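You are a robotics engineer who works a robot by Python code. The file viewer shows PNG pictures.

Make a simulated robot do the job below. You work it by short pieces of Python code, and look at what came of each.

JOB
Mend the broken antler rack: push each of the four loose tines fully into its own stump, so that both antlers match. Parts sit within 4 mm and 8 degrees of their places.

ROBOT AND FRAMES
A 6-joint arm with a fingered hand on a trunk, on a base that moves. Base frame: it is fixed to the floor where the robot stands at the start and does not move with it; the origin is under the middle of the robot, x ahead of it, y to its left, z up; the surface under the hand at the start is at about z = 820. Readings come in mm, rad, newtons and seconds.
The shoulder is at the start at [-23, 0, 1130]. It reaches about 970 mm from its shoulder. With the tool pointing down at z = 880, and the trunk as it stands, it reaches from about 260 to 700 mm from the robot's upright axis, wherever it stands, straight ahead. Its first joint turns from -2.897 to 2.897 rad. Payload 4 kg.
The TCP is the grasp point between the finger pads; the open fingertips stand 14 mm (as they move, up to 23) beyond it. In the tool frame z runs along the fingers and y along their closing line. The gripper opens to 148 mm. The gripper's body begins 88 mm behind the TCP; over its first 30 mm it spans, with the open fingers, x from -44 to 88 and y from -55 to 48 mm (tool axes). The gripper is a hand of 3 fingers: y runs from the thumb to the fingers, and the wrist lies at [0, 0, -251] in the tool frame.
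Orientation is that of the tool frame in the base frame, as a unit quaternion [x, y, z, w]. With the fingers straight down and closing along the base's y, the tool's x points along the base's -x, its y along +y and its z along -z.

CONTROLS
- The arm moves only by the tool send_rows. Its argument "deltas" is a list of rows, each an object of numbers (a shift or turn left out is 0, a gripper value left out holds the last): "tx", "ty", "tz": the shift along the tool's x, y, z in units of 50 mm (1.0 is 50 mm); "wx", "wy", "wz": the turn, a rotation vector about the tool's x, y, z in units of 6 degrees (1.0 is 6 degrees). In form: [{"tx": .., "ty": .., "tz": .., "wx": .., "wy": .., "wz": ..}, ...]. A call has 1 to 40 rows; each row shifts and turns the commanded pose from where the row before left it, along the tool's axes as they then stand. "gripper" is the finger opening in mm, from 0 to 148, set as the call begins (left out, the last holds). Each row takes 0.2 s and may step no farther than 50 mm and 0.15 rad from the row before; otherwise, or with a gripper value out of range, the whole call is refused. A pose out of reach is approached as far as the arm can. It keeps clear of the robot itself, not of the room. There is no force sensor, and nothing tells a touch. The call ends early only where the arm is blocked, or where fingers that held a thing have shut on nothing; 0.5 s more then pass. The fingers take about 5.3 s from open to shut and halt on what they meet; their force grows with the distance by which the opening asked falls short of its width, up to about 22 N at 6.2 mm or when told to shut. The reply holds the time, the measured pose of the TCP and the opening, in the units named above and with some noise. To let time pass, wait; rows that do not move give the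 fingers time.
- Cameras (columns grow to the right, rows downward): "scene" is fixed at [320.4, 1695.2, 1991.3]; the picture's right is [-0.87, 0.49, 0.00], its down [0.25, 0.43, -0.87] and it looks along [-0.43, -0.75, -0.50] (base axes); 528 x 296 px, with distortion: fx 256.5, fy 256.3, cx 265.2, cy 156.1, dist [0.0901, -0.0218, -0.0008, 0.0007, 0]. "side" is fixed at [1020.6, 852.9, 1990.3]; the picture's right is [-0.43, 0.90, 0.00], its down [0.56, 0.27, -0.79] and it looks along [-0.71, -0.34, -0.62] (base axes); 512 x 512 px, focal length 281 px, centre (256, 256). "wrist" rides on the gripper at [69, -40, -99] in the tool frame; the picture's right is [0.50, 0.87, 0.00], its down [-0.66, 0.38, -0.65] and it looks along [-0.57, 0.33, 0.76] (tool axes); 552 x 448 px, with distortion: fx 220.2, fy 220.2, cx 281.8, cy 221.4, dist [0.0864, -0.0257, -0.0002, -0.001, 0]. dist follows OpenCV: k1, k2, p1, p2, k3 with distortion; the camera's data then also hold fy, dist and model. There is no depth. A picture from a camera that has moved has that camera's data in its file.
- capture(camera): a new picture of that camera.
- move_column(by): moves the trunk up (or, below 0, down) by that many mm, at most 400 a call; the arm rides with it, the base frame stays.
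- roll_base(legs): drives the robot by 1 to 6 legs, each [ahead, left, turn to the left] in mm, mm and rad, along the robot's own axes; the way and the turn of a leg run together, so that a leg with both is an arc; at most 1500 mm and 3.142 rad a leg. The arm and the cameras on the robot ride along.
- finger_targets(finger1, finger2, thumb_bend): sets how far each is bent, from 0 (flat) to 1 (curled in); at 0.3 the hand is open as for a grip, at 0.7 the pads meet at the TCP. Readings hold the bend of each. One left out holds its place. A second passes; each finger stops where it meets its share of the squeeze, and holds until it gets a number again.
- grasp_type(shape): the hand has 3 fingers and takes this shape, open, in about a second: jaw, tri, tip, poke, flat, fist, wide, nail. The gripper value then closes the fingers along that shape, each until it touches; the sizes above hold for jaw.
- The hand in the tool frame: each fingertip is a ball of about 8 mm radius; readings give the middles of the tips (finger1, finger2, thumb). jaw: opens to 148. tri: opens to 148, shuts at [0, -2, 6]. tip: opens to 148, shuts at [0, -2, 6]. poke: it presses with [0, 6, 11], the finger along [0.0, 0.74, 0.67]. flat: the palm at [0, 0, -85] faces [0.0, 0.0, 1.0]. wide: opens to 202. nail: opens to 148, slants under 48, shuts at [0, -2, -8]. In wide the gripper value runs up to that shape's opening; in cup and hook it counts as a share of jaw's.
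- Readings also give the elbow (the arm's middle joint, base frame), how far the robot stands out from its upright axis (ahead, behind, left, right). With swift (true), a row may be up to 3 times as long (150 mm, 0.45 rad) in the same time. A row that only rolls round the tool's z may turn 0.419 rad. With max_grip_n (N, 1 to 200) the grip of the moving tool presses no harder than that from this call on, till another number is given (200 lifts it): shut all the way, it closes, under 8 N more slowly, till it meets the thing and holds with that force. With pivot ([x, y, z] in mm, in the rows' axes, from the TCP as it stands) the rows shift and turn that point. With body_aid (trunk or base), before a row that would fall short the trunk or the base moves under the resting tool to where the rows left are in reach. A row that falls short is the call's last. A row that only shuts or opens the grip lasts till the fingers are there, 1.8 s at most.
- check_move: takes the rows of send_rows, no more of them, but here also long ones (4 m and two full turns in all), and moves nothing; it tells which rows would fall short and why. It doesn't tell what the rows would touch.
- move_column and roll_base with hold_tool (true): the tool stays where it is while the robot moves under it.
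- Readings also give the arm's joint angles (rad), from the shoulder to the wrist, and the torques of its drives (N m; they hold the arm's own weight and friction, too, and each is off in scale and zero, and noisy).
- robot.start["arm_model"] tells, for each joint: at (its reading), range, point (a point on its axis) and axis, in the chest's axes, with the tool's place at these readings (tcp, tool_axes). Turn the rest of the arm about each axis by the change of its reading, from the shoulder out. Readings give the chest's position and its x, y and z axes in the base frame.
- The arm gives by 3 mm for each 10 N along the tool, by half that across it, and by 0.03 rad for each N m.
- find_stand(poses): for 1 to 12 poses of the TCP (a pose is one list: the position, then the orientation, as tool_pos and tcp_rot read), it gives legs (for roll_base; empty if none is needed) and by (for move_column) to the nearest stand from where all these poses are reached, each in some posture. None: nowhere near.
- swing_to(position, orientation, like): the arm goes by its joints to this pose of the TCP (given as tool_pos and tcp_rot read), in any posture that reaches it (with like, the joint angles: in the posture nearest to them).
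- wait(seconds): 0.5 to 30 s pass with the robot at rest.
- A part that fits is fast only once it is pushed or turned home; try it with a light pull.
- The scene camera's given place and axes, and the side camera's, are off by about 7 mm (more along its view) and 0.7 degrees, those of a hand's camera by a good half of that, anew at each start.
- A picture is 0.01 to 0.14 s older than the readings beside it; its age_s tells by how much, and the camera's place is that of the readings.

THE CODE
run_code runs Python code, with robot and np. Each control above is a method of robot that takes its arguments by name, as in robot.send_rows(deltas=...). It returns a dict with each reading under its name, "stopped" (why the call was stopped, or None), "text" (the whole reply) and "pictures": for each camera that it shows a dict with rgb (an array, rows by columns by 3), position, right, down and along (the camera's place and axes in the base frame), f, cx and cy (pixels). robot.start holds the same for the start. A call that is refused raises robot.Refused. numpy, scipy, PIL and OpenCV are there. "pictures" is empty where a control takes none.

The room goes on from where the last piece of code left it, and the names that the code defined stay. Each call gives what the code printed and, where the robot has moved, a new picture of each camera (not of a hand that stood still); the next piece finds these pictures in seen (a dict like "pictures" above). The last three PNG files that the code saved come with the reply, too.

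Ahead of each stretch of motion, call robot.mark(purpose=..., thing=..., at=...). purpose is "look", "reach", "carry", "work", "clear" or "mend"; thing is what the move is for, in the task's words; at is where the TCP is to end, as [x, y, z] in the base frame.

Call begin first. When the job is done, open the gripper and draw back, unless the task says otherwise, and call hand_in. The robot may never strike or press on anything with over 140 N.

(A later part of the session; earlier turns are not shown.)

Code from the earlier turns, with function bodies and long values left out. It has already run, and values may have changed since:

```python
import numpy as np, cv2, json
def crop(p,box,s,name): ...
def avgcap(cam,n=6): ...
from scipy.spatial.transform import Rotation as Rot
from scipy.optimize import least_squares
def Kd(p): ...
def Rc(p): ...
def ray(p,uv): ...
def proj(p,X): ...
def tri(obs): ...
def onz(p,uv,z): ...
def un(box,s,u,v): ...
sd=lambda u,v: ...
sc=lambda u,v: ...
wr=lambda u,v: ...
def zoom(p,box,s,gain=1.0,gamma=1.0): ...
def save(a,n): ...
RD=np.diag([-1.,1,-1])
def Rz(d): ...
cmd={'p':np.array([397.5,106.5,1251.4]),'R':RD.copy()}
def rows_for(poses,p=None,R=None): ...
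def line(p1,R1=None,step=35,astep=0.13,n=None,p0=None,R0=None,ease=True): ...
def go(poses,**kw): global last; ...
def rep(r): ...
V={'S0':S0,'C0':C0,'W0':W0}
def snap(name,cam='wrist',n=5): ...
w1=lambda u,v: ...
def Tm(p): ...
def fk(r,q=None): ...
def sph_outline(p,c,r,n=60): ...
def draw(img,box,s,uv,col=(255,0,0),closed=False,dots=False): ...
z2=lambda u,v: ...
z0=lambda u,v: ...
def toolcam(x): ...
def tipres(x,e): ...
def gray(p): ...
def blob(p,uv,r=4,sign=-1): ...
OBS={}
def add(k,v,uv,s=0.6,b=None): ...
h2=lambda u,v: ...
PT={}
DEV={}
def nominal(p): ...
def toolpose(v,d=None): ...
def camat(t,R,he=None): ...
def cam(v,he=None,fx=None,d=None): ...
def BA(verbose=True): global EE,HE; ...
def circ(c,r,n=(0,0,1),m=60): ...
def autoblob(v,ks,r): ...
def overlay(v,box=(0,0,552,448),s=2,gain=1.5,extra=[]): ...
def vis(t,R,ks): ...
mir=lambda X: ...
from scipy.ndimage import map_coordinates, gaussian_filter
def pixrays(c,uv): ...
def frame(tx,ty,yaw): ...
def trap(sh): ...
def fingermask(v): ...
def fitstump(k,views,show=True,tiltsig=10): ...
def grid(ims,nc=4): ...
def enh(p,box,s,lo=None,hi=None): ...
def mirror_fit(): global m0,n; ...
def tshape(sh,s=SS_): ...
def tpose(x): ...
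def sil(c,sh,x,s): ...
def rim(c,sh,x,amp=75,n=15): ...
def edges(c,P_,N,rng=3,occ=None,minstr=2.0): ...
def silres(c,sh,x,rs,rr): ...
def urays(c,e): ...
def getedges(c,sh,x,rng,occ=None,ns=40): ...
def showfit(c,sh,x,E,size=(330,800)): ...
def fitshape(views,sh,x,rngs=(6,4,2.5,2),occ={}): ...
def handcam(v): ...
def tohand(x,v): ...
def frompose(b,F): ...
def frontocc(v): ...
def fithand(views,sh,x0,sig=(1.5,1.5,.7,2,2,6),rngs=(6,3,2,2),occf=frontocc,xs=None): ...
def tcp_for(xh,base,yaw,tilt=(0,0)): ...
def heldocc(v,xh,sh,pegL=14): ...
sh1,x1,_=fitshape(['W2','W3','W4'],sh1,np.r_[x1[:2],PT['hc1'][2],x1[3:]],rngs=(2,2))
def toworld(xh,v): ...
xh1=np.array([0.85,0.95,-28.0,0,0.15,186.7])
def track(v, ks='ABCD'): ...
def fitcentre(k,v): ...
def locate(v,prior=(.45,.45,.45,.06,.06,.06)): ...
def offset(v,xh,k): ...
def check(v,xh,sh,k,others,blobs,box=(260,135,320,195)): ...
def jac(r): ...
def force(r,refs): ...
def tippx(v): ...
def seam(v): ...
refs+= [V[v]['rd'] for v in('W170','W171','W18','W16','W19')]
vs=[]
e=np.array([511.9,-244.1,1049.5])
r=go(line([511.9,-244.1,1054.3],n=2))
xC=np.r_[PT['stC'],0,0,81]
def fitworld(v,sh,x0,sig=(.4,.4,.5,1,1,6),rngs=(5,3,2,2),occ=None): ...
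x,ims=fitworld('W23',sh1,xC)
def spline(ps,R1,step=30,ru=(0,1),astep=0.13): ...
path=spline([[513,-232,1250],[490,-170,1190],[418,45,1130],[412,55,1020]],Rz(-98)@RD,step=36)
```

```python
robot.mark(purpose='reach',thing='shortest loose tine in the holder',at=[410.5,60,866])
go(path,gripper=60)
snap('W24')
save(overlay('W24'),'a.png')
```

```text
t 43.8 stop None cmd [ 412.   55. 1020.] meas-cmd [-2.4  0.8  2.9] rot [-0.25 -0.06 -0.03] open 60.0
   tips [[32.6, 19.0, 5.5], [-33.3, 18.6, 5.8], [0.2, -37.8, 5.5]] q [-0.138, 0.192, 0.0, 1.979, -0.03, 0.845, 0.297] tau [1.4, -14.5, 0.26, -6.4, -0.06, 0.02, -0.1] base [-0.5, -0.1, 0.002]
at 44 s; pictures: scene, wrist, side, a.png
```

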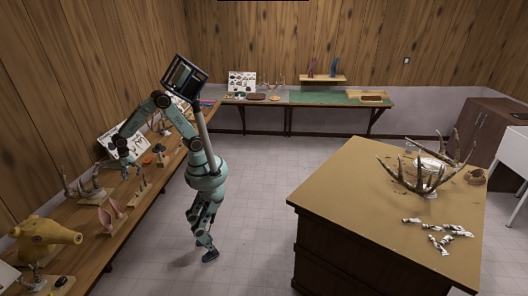

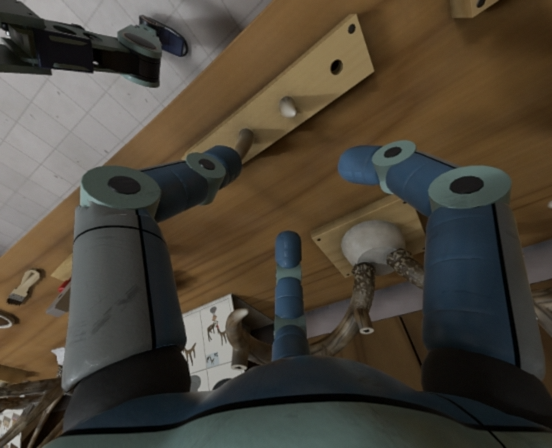

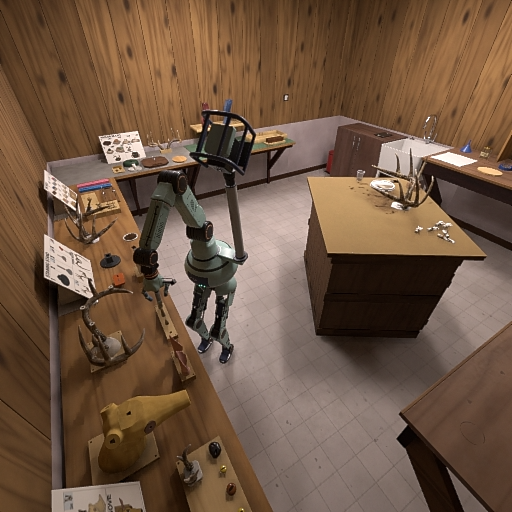

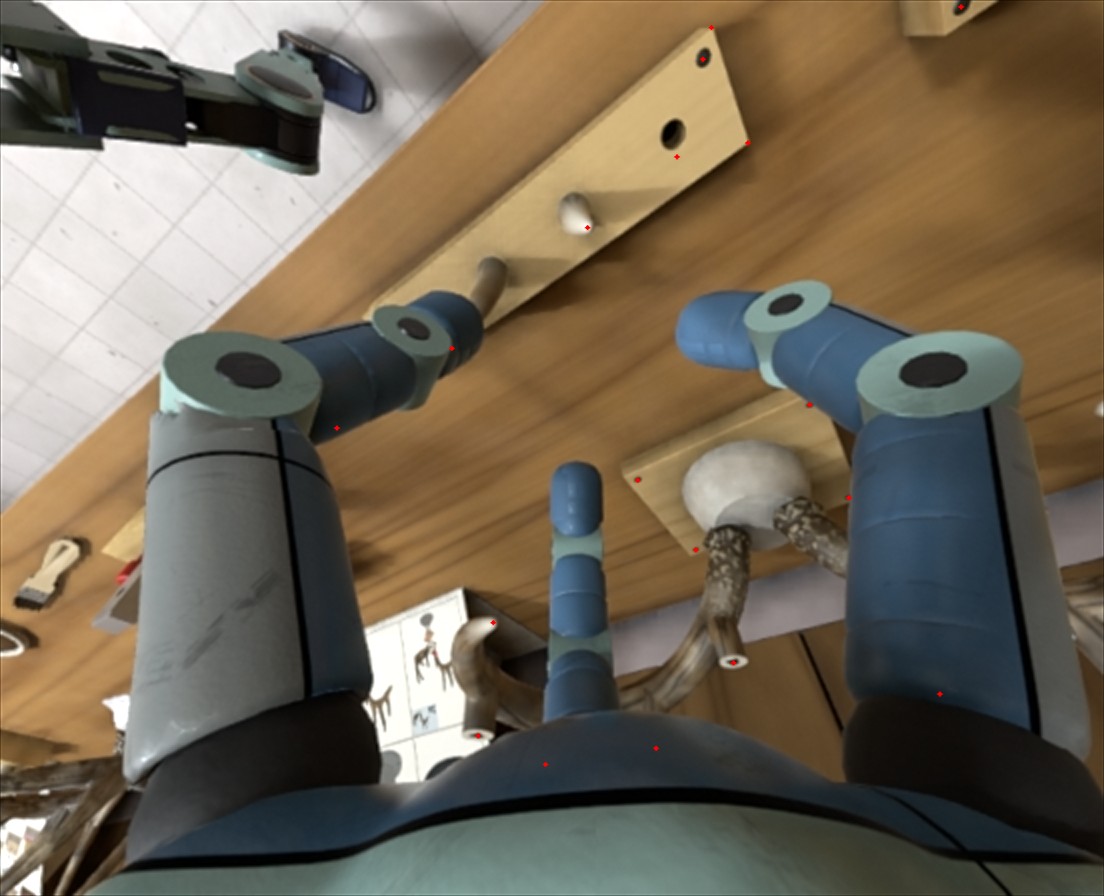

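```python
autoblob('W24',['hscrew','pSW','pNW','pSE'],{'hscrew':6.5,'pSW':3,'pNW':3,'pSE':2.2})
add('t2tip','W24',h2(587,228),.6);add('stA','W24',h2(733,661),.5);add('beamtip','W24',h2(491,623),.7)
# drop the many near-identical views from the adjustment
drop=[v for v in V if v in('W11','W12','W13','W14','W15','W16','W170','W171','W18','W19','W20','W210','W211','W212','W213')]
for k in OBS:
    for v in drop: OBS[k].pop(v,None)
BA(False); zh=PT['hc1'][2]; print(zh,PT['t2tip'])
sh2=np.r_[44.5,8.5,2.3,0,0,9.6,9.5,9.1,8.7,8,7.2,6.3,5.2,4,2.4]
sh2,x2,ims=fitshape(['W3','W4','W6','W7','W24'],sh2,np.r_[410.6,60,zh,0,0,57],rngs=(4,3,2,2))
save(np.hstack([i[150:650] for i in ims]),'a.png')
```

```text
hscrew [350.95  29.15] [ 0.43 -0.65]
pSW [318.36 239.6 ] [ 0.1  -0.31]
pNW [404.34 201.87] [ 0.22 -0.41]
pSE [347.35 274.42] [ 0.29 -0.15]
cost 57.55978861529037 418 HE [-7.67 -1.11 -1.16  0.43 -0.34 -0.23] [0.27 0.26 1.11 0.05 0.06 0.05] [-0.96  8.99  0.43] {'S': array([2.35, 0.28, 2.06, 0.29, 0.05, 0.08]), 'C': array([ 3.39,  4.69, -1.54,  0.64,  0.61,  0.38])}
846.4472135170139 [414.83  66.74 891.78]
code23:6: RuntimeWarning: divide by zero encountered in power
  return np.c_[B*s**p+c3*s*(1-s)*(1-2*s),cy*s*(1-s),H*s],CubicSpline(SK,sh[6:15])(s)
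code23:36: RuntimeWarning: invalid value encountered in matmul
  b,F=tpose(x); C,r=tshape(sh); C=b+C@F.T-c['position']; out=[]
code23:38: RuntimeWarning: invalid value encountered in matmul
  al=rs@C.T; d=np.sqrt(np.clip((C**2).sum(1)[None]-al**2,0,None)); out.append(((d-r)/al*220).min(1))
shape [43.33  7.32  3.73 -9.69  2.36  8.16  7.42  7.83  7.27  6.45  5.9   5.25  4.71  3.81  2.49] 
xy,yaw [410.22  60.3   55.18] [0.16 0.1  1.06] off [ 0.04  0.04  0.13  0.01 -0.19 -0.03  0.09 -1.06 -0.24  0.1 ] rms 0.6473296070687649
at 44 s; pictures: a.png
```

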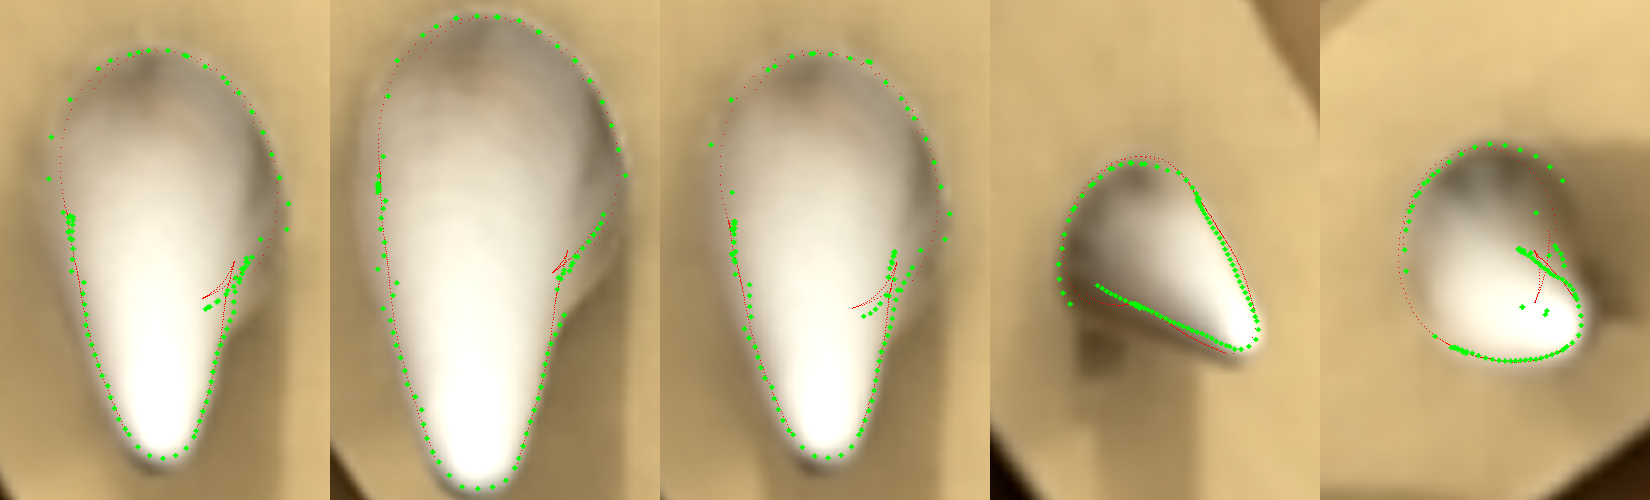

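```python
go(line([411,61,912],step=20),gripper=36)
snap('W25'); save(overlay('W25'),'a.png'); save(zoom(V['W25'],(130,110,330,300),5,1.4),'b.png')
```

```text
t 45.6 stop None cmd [411.  61. 912.] meas-cmd [-0.3  1.2  2.7] rot [-0.25 -0.06 -0.03] open 36.3
   tips [[22.1, 13.4, 6.0], [-22.8, 12.9, 6.0], [0.9, -26.2, 6.0]] q [-0.147, 0.398, 0.0, 2.051, -0.04, 0.567, 0.321] tau [0.51, -16.65, 0.14, -4.97, -0.16, 0.0, 0.01] base [-0.5, -0.1, 0.002]
at 46 s; pictures: scene, wrist, side, a.png, b.png
```

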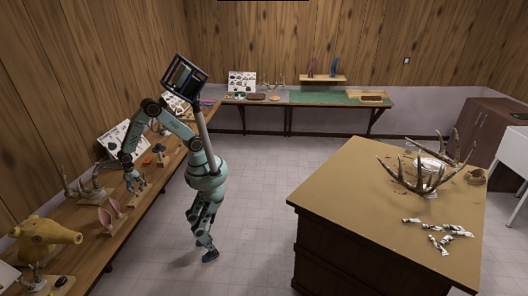

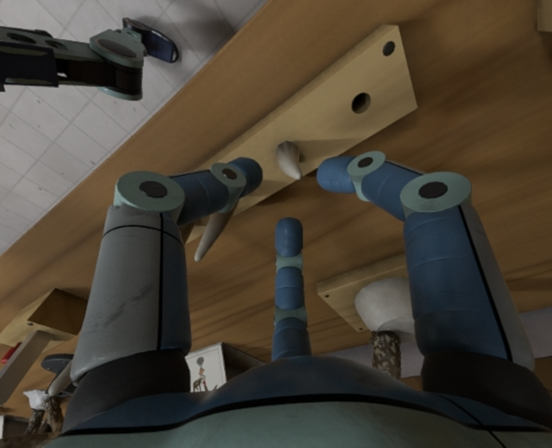

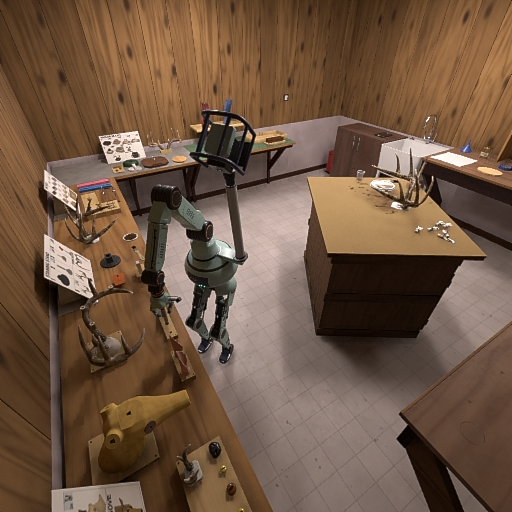

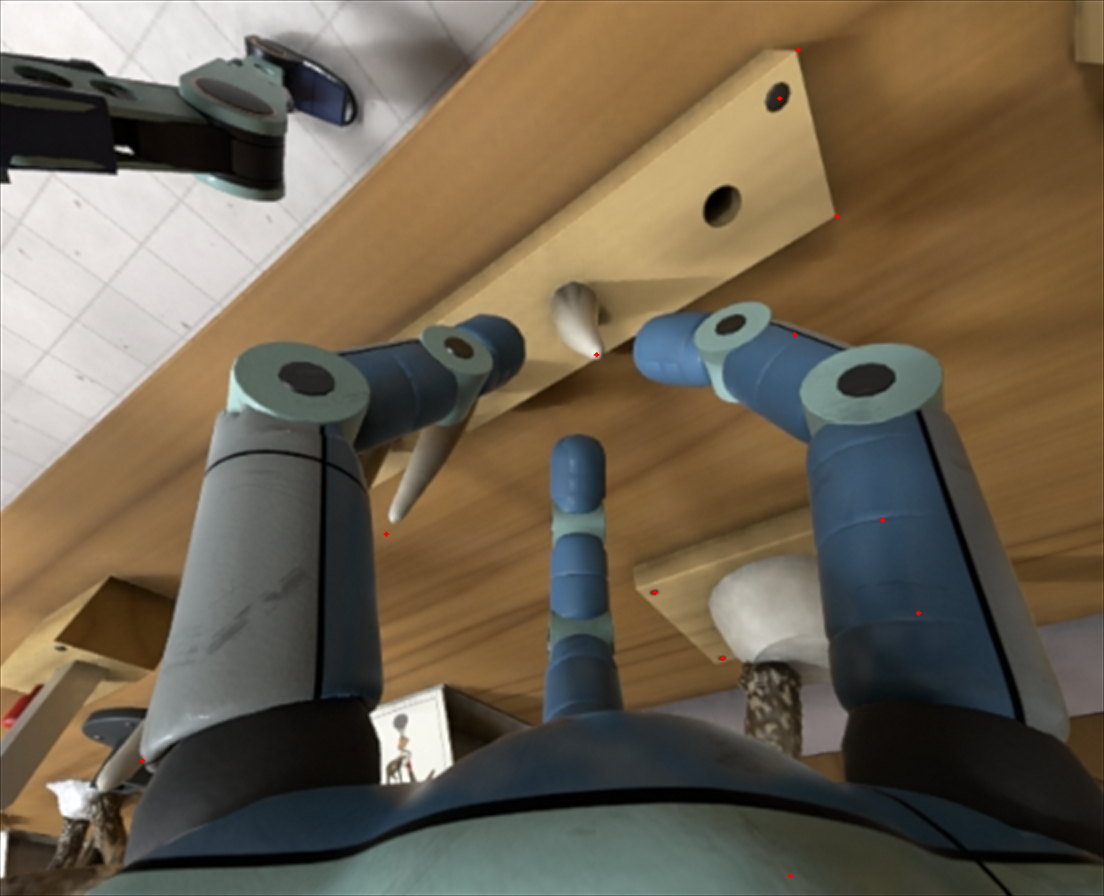

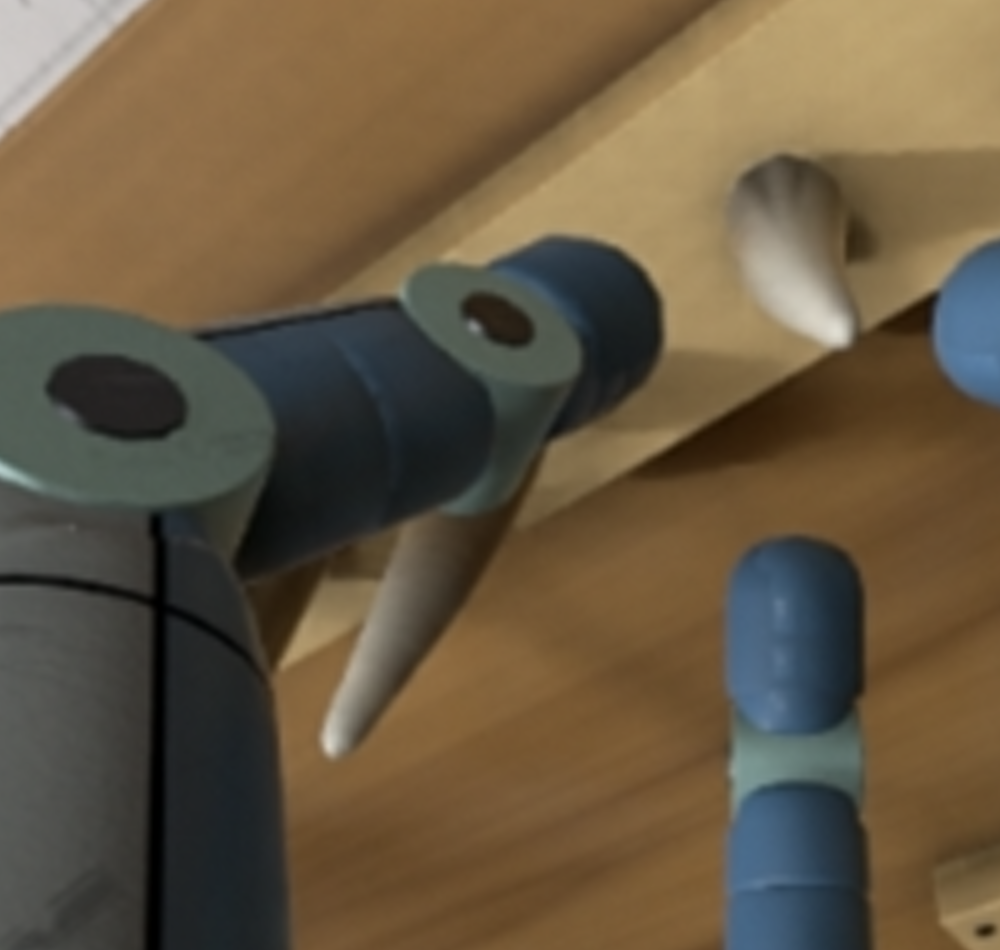

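```python
autoblob('W25',['hscrew','pSW','pSE'],{'hscrew':9.5,'pSW':3.5,'pSE':2.5})
add('t2tip','W25',un((130,110),5,839,331),.6);add('t3tip','W25',un((130,110),5,338,740),.6);add('t3tip','W7',h2(648,7),.8)
add('hc1','W25',h2(836,215),.5)
BA(False); zh=PT['hc1'][2]; print(zh,PT['t2tip'],PT['t3tip'],toolpose('W25')[0]-cmd['p'])
LUMW=0.25
def edges(c,P_,N,rng=3,occ=None,minstr=1.5):
    if len(P_)==0: return np.zeros((0,2))
    u=proj(c,P_).reshape(-1,2); nn=proj(c,P_+0.3*N).reshape(-1,2)-u; nn/=np.linalg.norm(nn,axis=1)[:,None]; ts=np.arange(-rng-1,rng+1.01,0.1)
    q=u[:,None]+ts[None,:,None]*nn[:,None]; tt=np.c_[-nn[:,1],nn[:,0]]
    a=gaussian_filter(c['rgbf'],(0.3,0.3,0)); L=a.mean(-1); ft=np.stack([LUMW*60*np.log(L+10),150*(a[...,0]-a[...,2])/(2*L+10),150*(a[...,0]-a[...,1])/(2*L+10)],-1)
    I=sum(np.stack([map_coordinates(ft[...,i],[q[...,1]+o*tt[:,1:2],q[...,0]+o*tt[:,0:1]],order=3,mode='nearest',prefilter=False) for i in range(3)],-1) for o in(-1,0,1))/3
    G=np.linalg.norm(np.gradient(I,0.1,axis=1),axis=-1); j=(G*np.exp(-0.5*(ts/(1.2*rng))**2)).argmax(1)
    for _ in range(8):
        jj=np.clip(j[:,None]+np.arange(-1,2),0,len(ts)-1); j=jj[np.arange(len(j)),np.take_along_axis(G,jj,1).argmax(1)]
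    e=u+ts[j][:,None]*nn; ok=(np.abs(ts[j])<=rng)&(G[np.arange(len(j)),j]>minstr)&(e[:,0]>2)&(e[:,0]<549)&(e[:,1]>2)&(e[:,1]<445)
    if occ is not None: ok&=occ[np.clip(u[:,1].round().astype(int),0,447),np.clip(u[:,0].round().astype(int),0,551)]==0
    return e[ok]
def getedges(c,sh,x,rng,occ=None,ns=30):
    P_,N=sil(c,sh,x,np.linspace(0.05,0.99,ns)); r=P_-c['position']; r/=np.linalg.norm(r,axis=1)[:,None]; ok=silres(c,sh,x,r,[])>-0.3
    es=edges(c,P_[ok],N[ok],rng,occ); er=edges(c,*rim(c,sh,x,85),min(rng,2.5),occ); return es,er,urays(c,es),urays(c,er)
def fitshape(views,sh,x,rngs=(4,2.5,2,2),occ={},so=.15):
    cs=[cam(v) for v in views]; z0=x[2]; sh0=sh.copy(); y=np.r_[sh,x[0],x[1],x[5],np.zeros(2*len(cs))]
    px=lambda y,j:np.r_[y[15:17]+y[18+2*j:20+2*j],z0,0,0,y[17]]
    for rng in rngs:
        E=[getedges(c,y[:15],px(y,j),rng,occ.get(views[j])) for j,c in enumerate(cs)]
        def res(y):
            r=np.concatenate([silres(c,y[:15],px(y,j),*E[j][2:])/.5 for j,c in enumerate(cs)]); r=np.sign(r)*np.sqrt(2*(np.sqrt(1+r*r)-1))
            return np.concatenate([r,y[18:]/so,np.diff(y[6:15],2)/.3,(y[:6]-np.r_[sh0[:2],2.4,0,0,sh0[5]])/[5,5,.3,.7,.3,1],[(y[5]-y[6]-.2)/.3]])
        s=least_squares(res,y); y=s.x
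    sg=np.sqrt(np.diag(np.linalg.inv(s.jac.T@s.jac)))
    print('shape',y[:15],'\nxy,yaw',y[15:18],sg[15:18],'off',y[18:],'rms',np.sqrt(np.mean(s.fun**2))*.5)
    return y[:15],np.r_[y[15:17],z0,0,0,y[17]],[showfit(c,y[:15],px(y,j),E[j]) for j,c in enumerate(cs)]
sh2=np.r_[44.5,8,2.4,0,0,8.8,8.6,8.3,7.9,7.3,6.6,5.8,4.9,3.9,2.4]
sh2,x2,ims=fitshape(['W3','W4','W7','W24','W25'],sh2,np.r_[410.4,60.1,zh,0,0,56])
save(np.hstack([i[100:700] for i in ims]),'a.png')
```

```text
hscrew [389.36  48.7 ] [-0.77 -0.45]
pSW [326.98 295.81] [-0.35 -0.15]
pSE [360.94 328.73] [-0.36 -0.08]
cost 60.29971080019807 438 HE [-7.65 -1.09 -1.17  0.43 -0.35 -0.22] [0.25 0.23 1.11 0.05 0.06 0.05] [-0.96  8.99  0.45] {'S': array([2.3 , 0.42, 1.97, 0.29, 0.05, 0.08]), 'C': array([ 3.34,  4.99, -1.55,  0.7 ,  0.6 ,  0.3 ])}
846.3401134437662 [414.96  66.78 891.05] [370.7   -1.   917.67] [-0.27  1.02  1.83]
shape [42.68  8.    2.   -0.68 -0.45  8.51  8.1   7.65  7.42  7.25  6.81  5.81  4.84  3.92  2.79] 
xy,yaw [410.    59.92  54.04] [0.11 0.11 1.  ] off [ 0.04  0.01  0.12 -0.06 -0.28 -0.17  0.1   0.18  0.02  0.04] rms 0.39393857549578104
at 46 s; pictures: a.png
```

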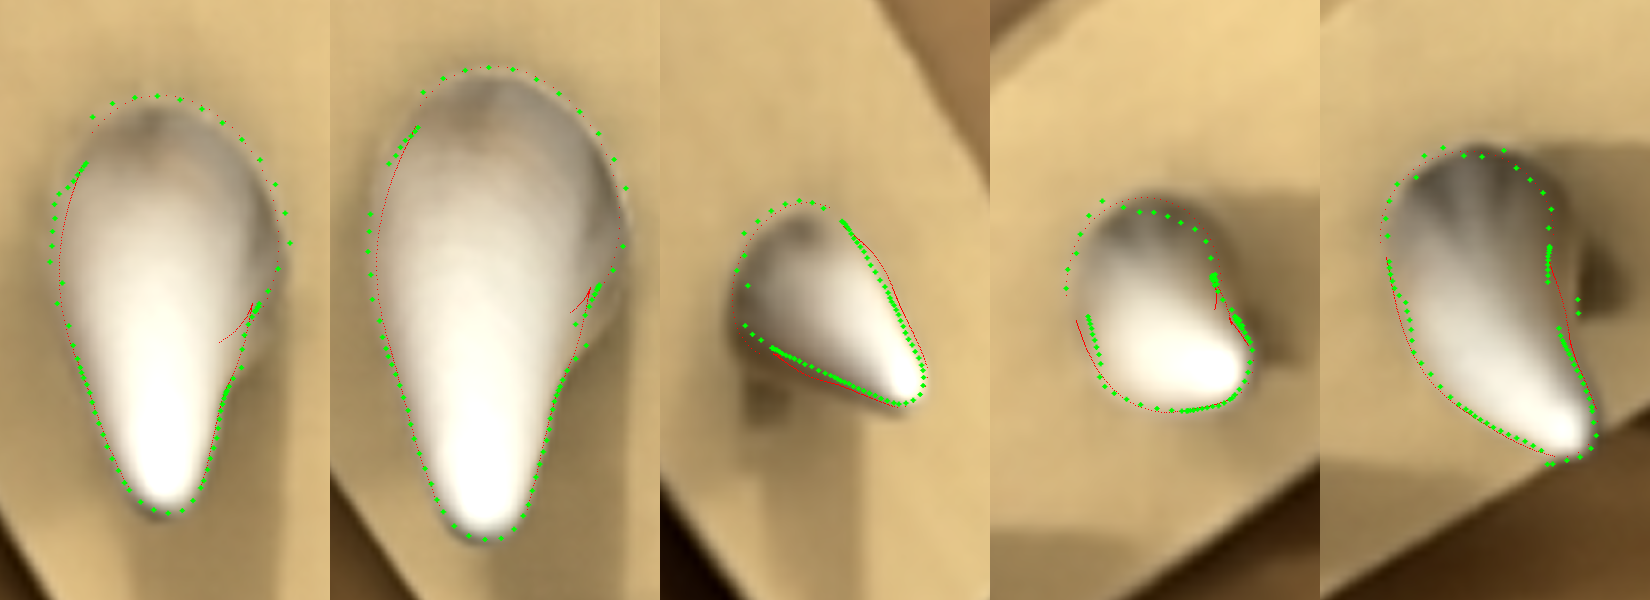

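```python
go(line([410.7,59.9,864.3],step=10),gripper=30)
snap('W26'); autoblob('W26',['hscrew','pSW'],{'hscrew':12,'pSW':3.5}); 
save(overlay('W26'),'a.png'); save(zoom(V['W26'],(240,160,350,280),8,1.6),'b.png')
```

```text
t 47.3 stop None cmd [410.7  59.9 864.3] meas-cmd [-0.3  0.8  0.1] rot [-0.24  0.1  -0.03] open 28.3
   tips [[19.6, 12.3, 6.6], [-19.1, 10.6, 5.8], [-0.5, -22.6, 6.4]] q [-0.141, 0.508, 0.0, 2.056, -0.049, 0.452, 0.326] tau [1.22, -17.42, -0.04, -4.52, -0.14, -0.01, -0.09] base [-0.5, -0.1, 0.002]
hscrew [433.23  54.8 ] [-0.67  2.78]
pSW [333.29 331.11] [ 0.16 -0.  ]
at 47 s; pictures: scene, wrist, side, a.png, b.png
```

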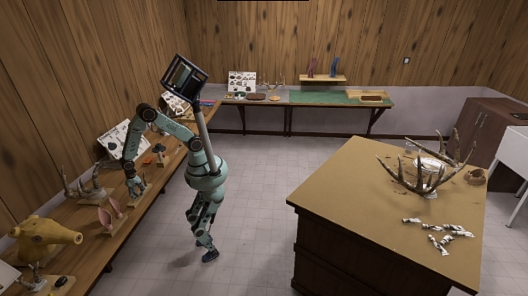

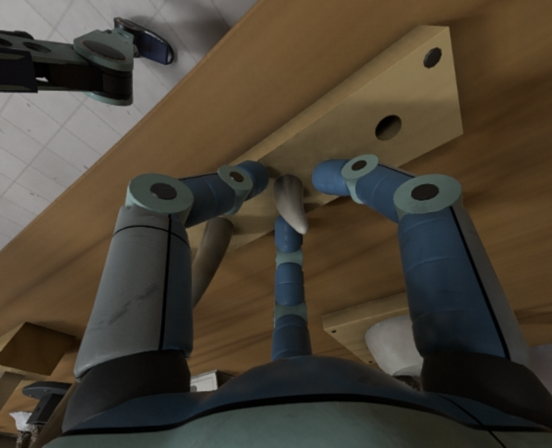

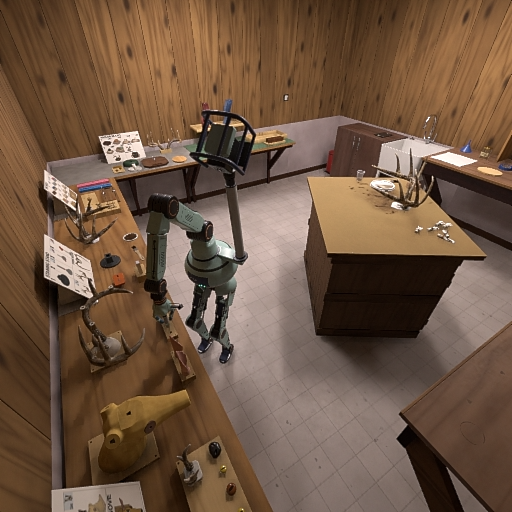

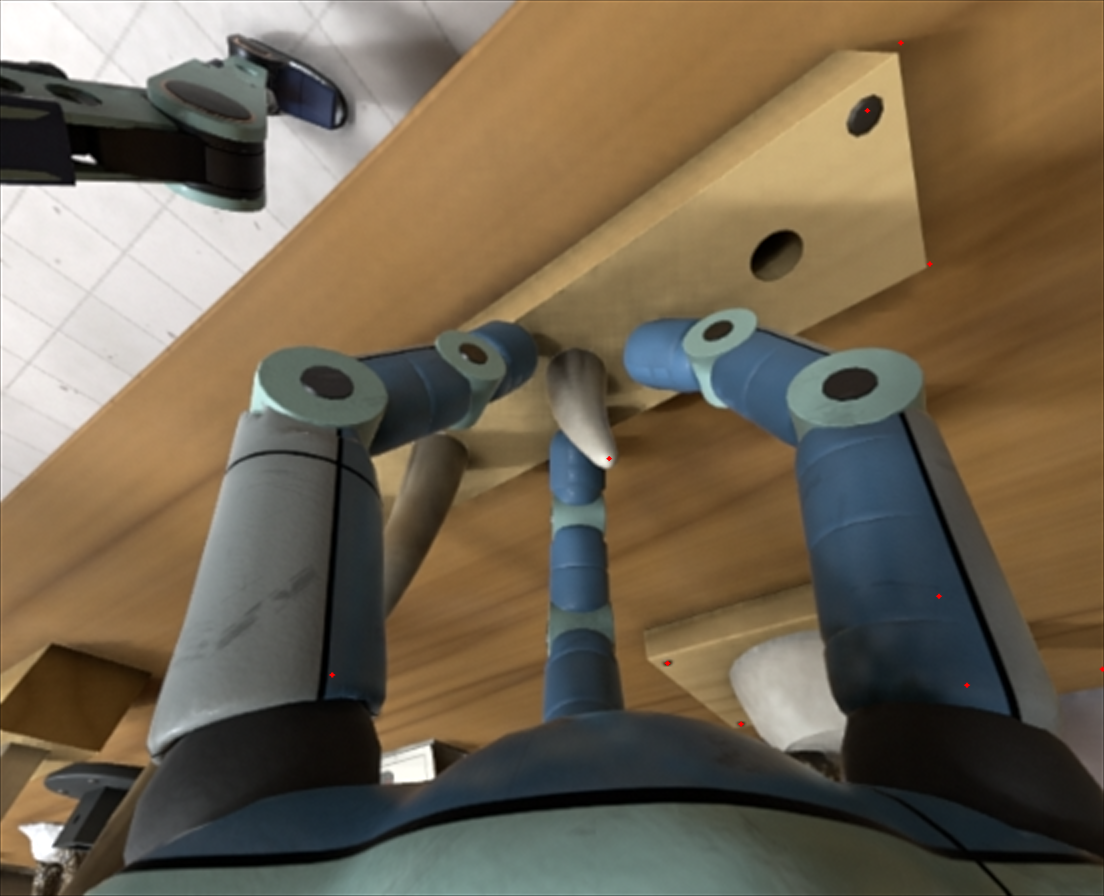

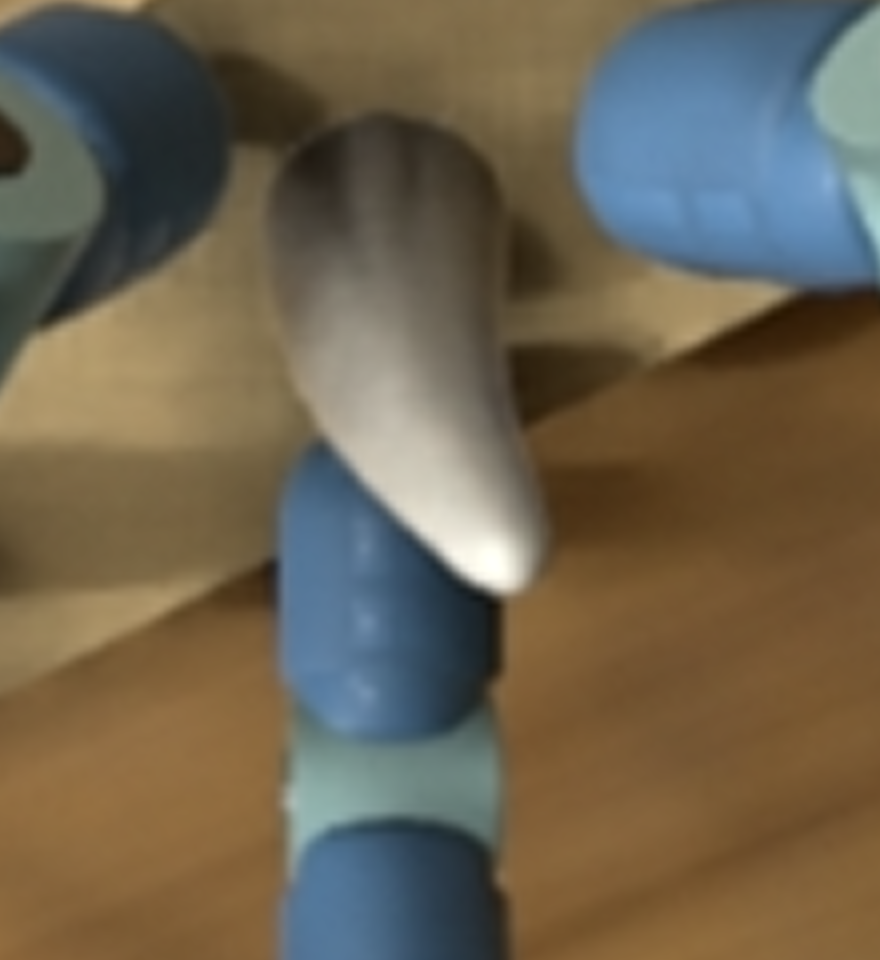

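```python
add('hc1','W26',h2(927,266),.5);add('hc2','W26',h2(898,52),.5);add('hc2','W25',h2(796,50),.6);add('t2tip','W26',un((240,160),8,508,555),.6)
BA(False); zh=PT['hc1'][2]; print(zh,PT['t2tip'],PT['t3tip'],toolpose('W26')[0]-cmd['p'],DEV['W26'])
LUMW=0.6
sh2=np.r_[44,8,2.4,0,0,8.8,8.6,8.3,7.9,7.3,6.6,5.8,4.9,3.9,2.4]
sh2,x2,ims=fitshape(['W3','W4','W25','W26'],sh2,np.r_[410.6,60.1,zh,0,0,56],rngs=(2,1.5,1.5))
save(np.hstack([i[50:750] for i in ims]),'a.png')
xp2=tohand(x2,'W26'); print(xp2)
if np.hypot(*(xp2[:2]-[.6,.3]))<1.3:
    go(line(cmd['p'],n=3),gripper=0); snap('W27')
    robot.mark(purpose='carry',thing='shortest tine to its stump, nearest the skull',at=[625,-150,998])
    go(line(cmd['p']+[0,0,45],step=8)); snap('W28')
    save(np.hstack([zoom(V[v],(262,140,322,250),8,1.6) for v in('W26','W27','W28')]),'b.png')
```

```text
cost 66.42712467963885 456 HE [-7.49 -1.23 -1.16  0.46 -0.35 -0.21] [0.24 0.23 1.11 0.05 0.06 0.05] [-0.79  9.01  0.61] {'S': array([1.99, 0.33, 2.17, 0.31, 0.05, 0.07]), 'C': array([ 3.24,  4.93, -1.56,  0.71,  0.6 ,  0.28])}
846.4497183185598 [414.96  66.64 890.62] [370.72  -1.09 917.61] [ 0.16  1.2  -0.06] [-0.38  0.56  0.22 -0.01  0.01 -0.  ]
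shape [42.96  7.44  2.1  -0.58  0.31  8.82  8.38  8.17  7.89  7.63  6.99  5.92  4.91  3.97  2.89] 
xy,yaw [410.73  59.77  61.42] [0.12 0.11 1.02] off [-0.04 -0.02 -0.1  -0.13  0.17  0.35 -0.04 -0.2 ] rms 0.4277125423814103
[  1.28   0.04 -17.8   -0.04   0.21 159.5 ]
t 49.0 stop None cmd [410.7  59.9 864.3] meas-cmd [0.  0.6 0. ] rot [-0.25 -0.06 -0.03] open 13.3
   tips [[12.7, 6.7, 6.1], [-11.3, 7.6, 6.2], [0.0, -12.3, 5.1]] q [-0.141, 0.508, 0.0, 2.056, -0.049, 0.45, 0.326] tau [0.5, -17.65, 0.13, -4.44, -0.07, 0.21, -0.07] base [-0.5, -0.1, 0.002]
t 50.8 stop None cmd [410.7  59.9 909.3] meas-cmd [-0.1  2.  -0.7] rot [-0.25 -0.06 -0.03] open 13.3
   tips [[11.7, 7.4, 6.1], [-11.3, 7.6, 6.2], [0.0, -12.3, 5.1]] q [-0.145, 0.407, 0.0, 2.054, -0.04, 0.555, 0.319] tau [0.32, -16.17, 0.2, -5.4, -0.15, 0.15, 0.01] base [-0.5, -0.1, 0.002]
at 51 s; pictures: scene, wrist, side, a.png, b.png
```

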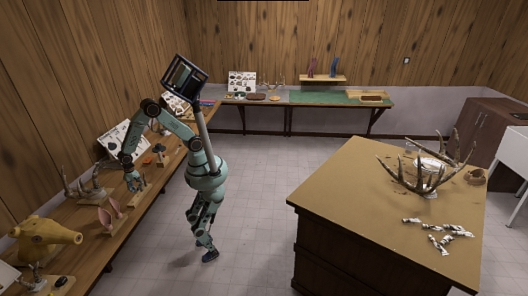

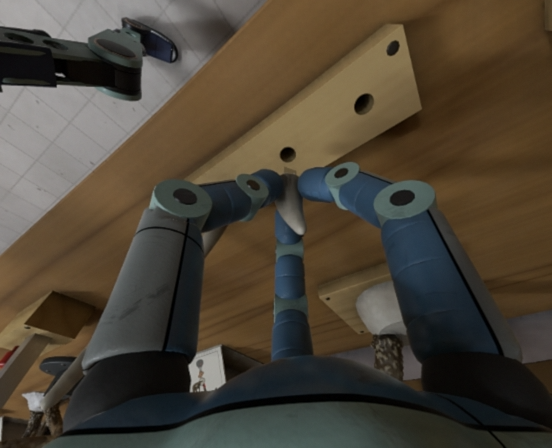

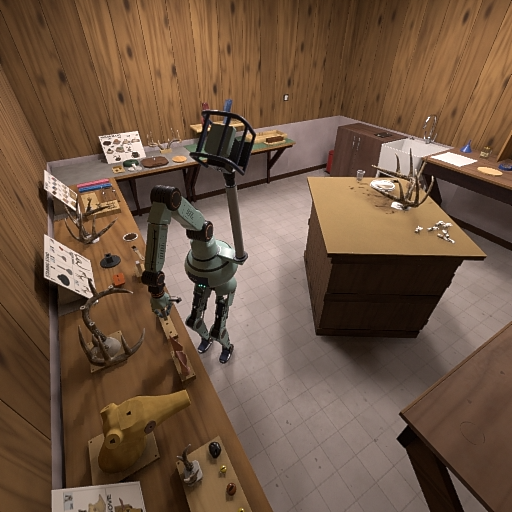

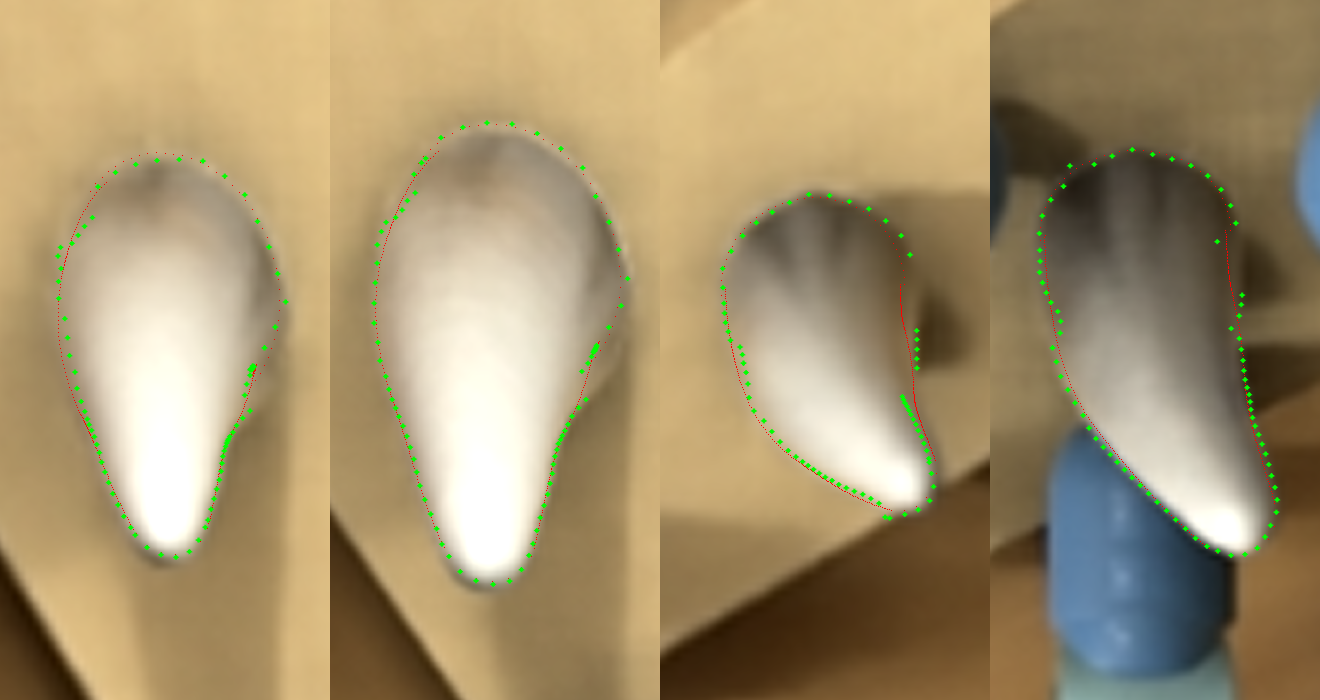

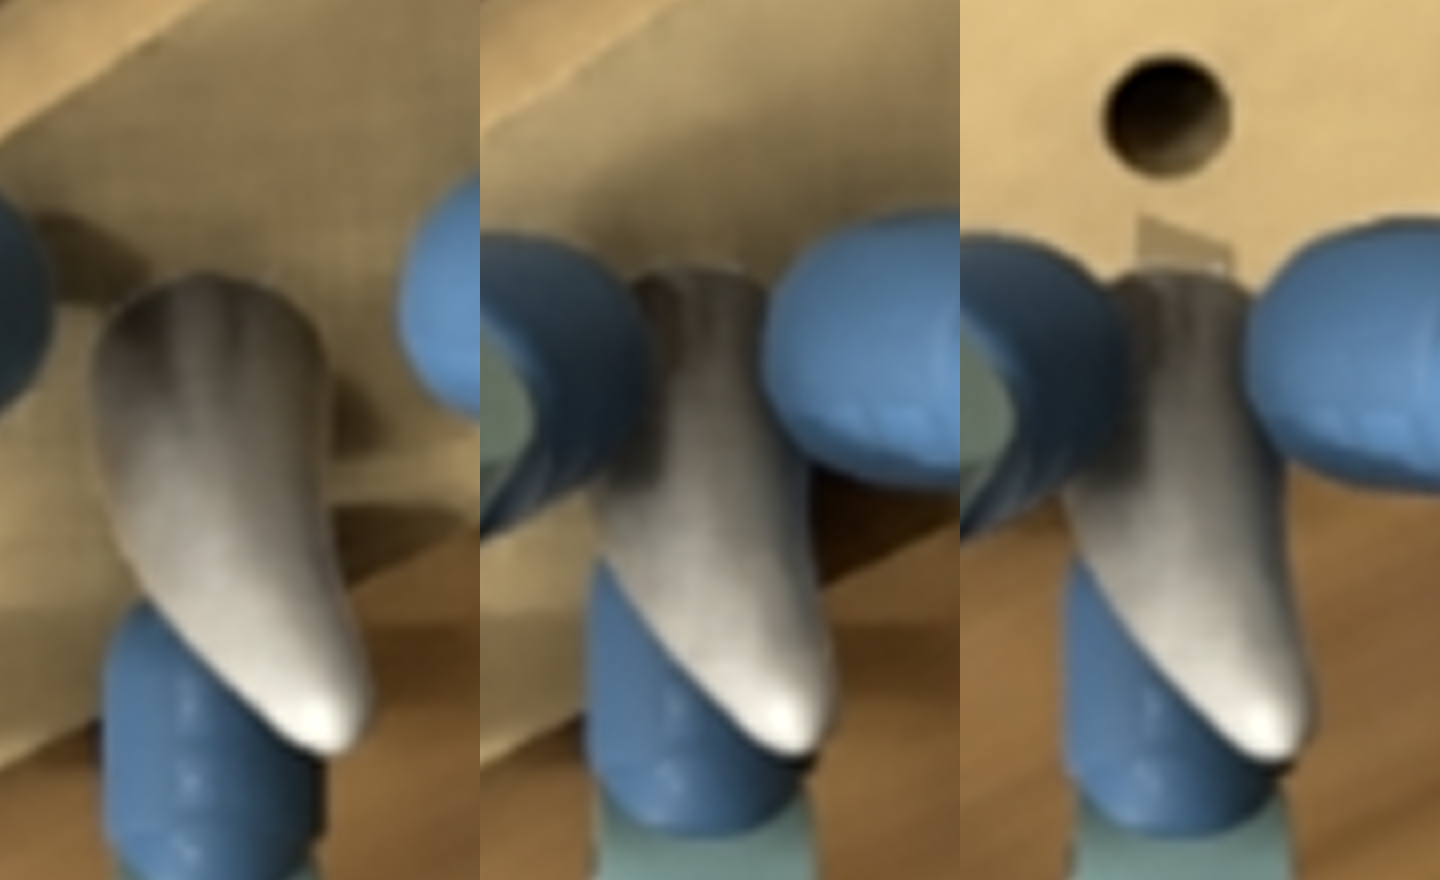

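```python
autoblob('W27',['hscrew','pSW'],{'hscrew':12,'pSW':3.5});autoblob('W28',['hscrew','pSW','pSE'],{'hscrew':9.5,'pSW':3.5,'pSE':2.5}); locate('W27');locate('W28')
snap('W28b',n=16)
save(np.hstack([enh(V['W26'],(268,160,312,200),18,10,130),enh(V['W28b'],(268,160,312,200),18,10,150)]),'a.png')
save(np.hstack([enh(V['W26'],(268,195,312,242),18,10,150),enh(V['W28b'],(268,195,312,242),18,10,150)]),'b.png')
print('hole2',onz(cam('W28'),un((262,140),8,1167-960,117),zh), tohand(x2,'W27'))
```

```text
hscrew [432.81  54.85] [-0.26  1.76]
pSW [333.13 330.88] [0.32 0.21]
hscrew [392.35  48.83] [ 0.34 -0.89]
pSW [327.38 298.96] [ 0.19 -0.58]
pSE [361.57 331.75] [ 0.17 -0.01]
W27 ['hscrew', 'pSW'] dev [-0.42  0.47  0.01  0.01  0.01 -0.03] res [ 0.11 -0.16 -0.63  0.03] tool-cmd [ 0.4   0.98 -0.27] fk-cmd [-0.44  0.75 -0.17]
W28 ['hscrew', 'pSW', 'pSE'] dev [-0.01 -0.37  0.23 -0.01  0.01 -0.01] res [ 0.02  0.04 -0.18  1.56 -0.05 -1.05] tool-cmd [ 0.05  1.33 -0.5 ] fk-cmd [-1.23  1.76 -0.53]
hole2 [411.54  60.57 846.45] [  1.1   -0.25 -17.58  -0.12   0.18 159.53]
at 51 s; pictures: a.png, b.png
```

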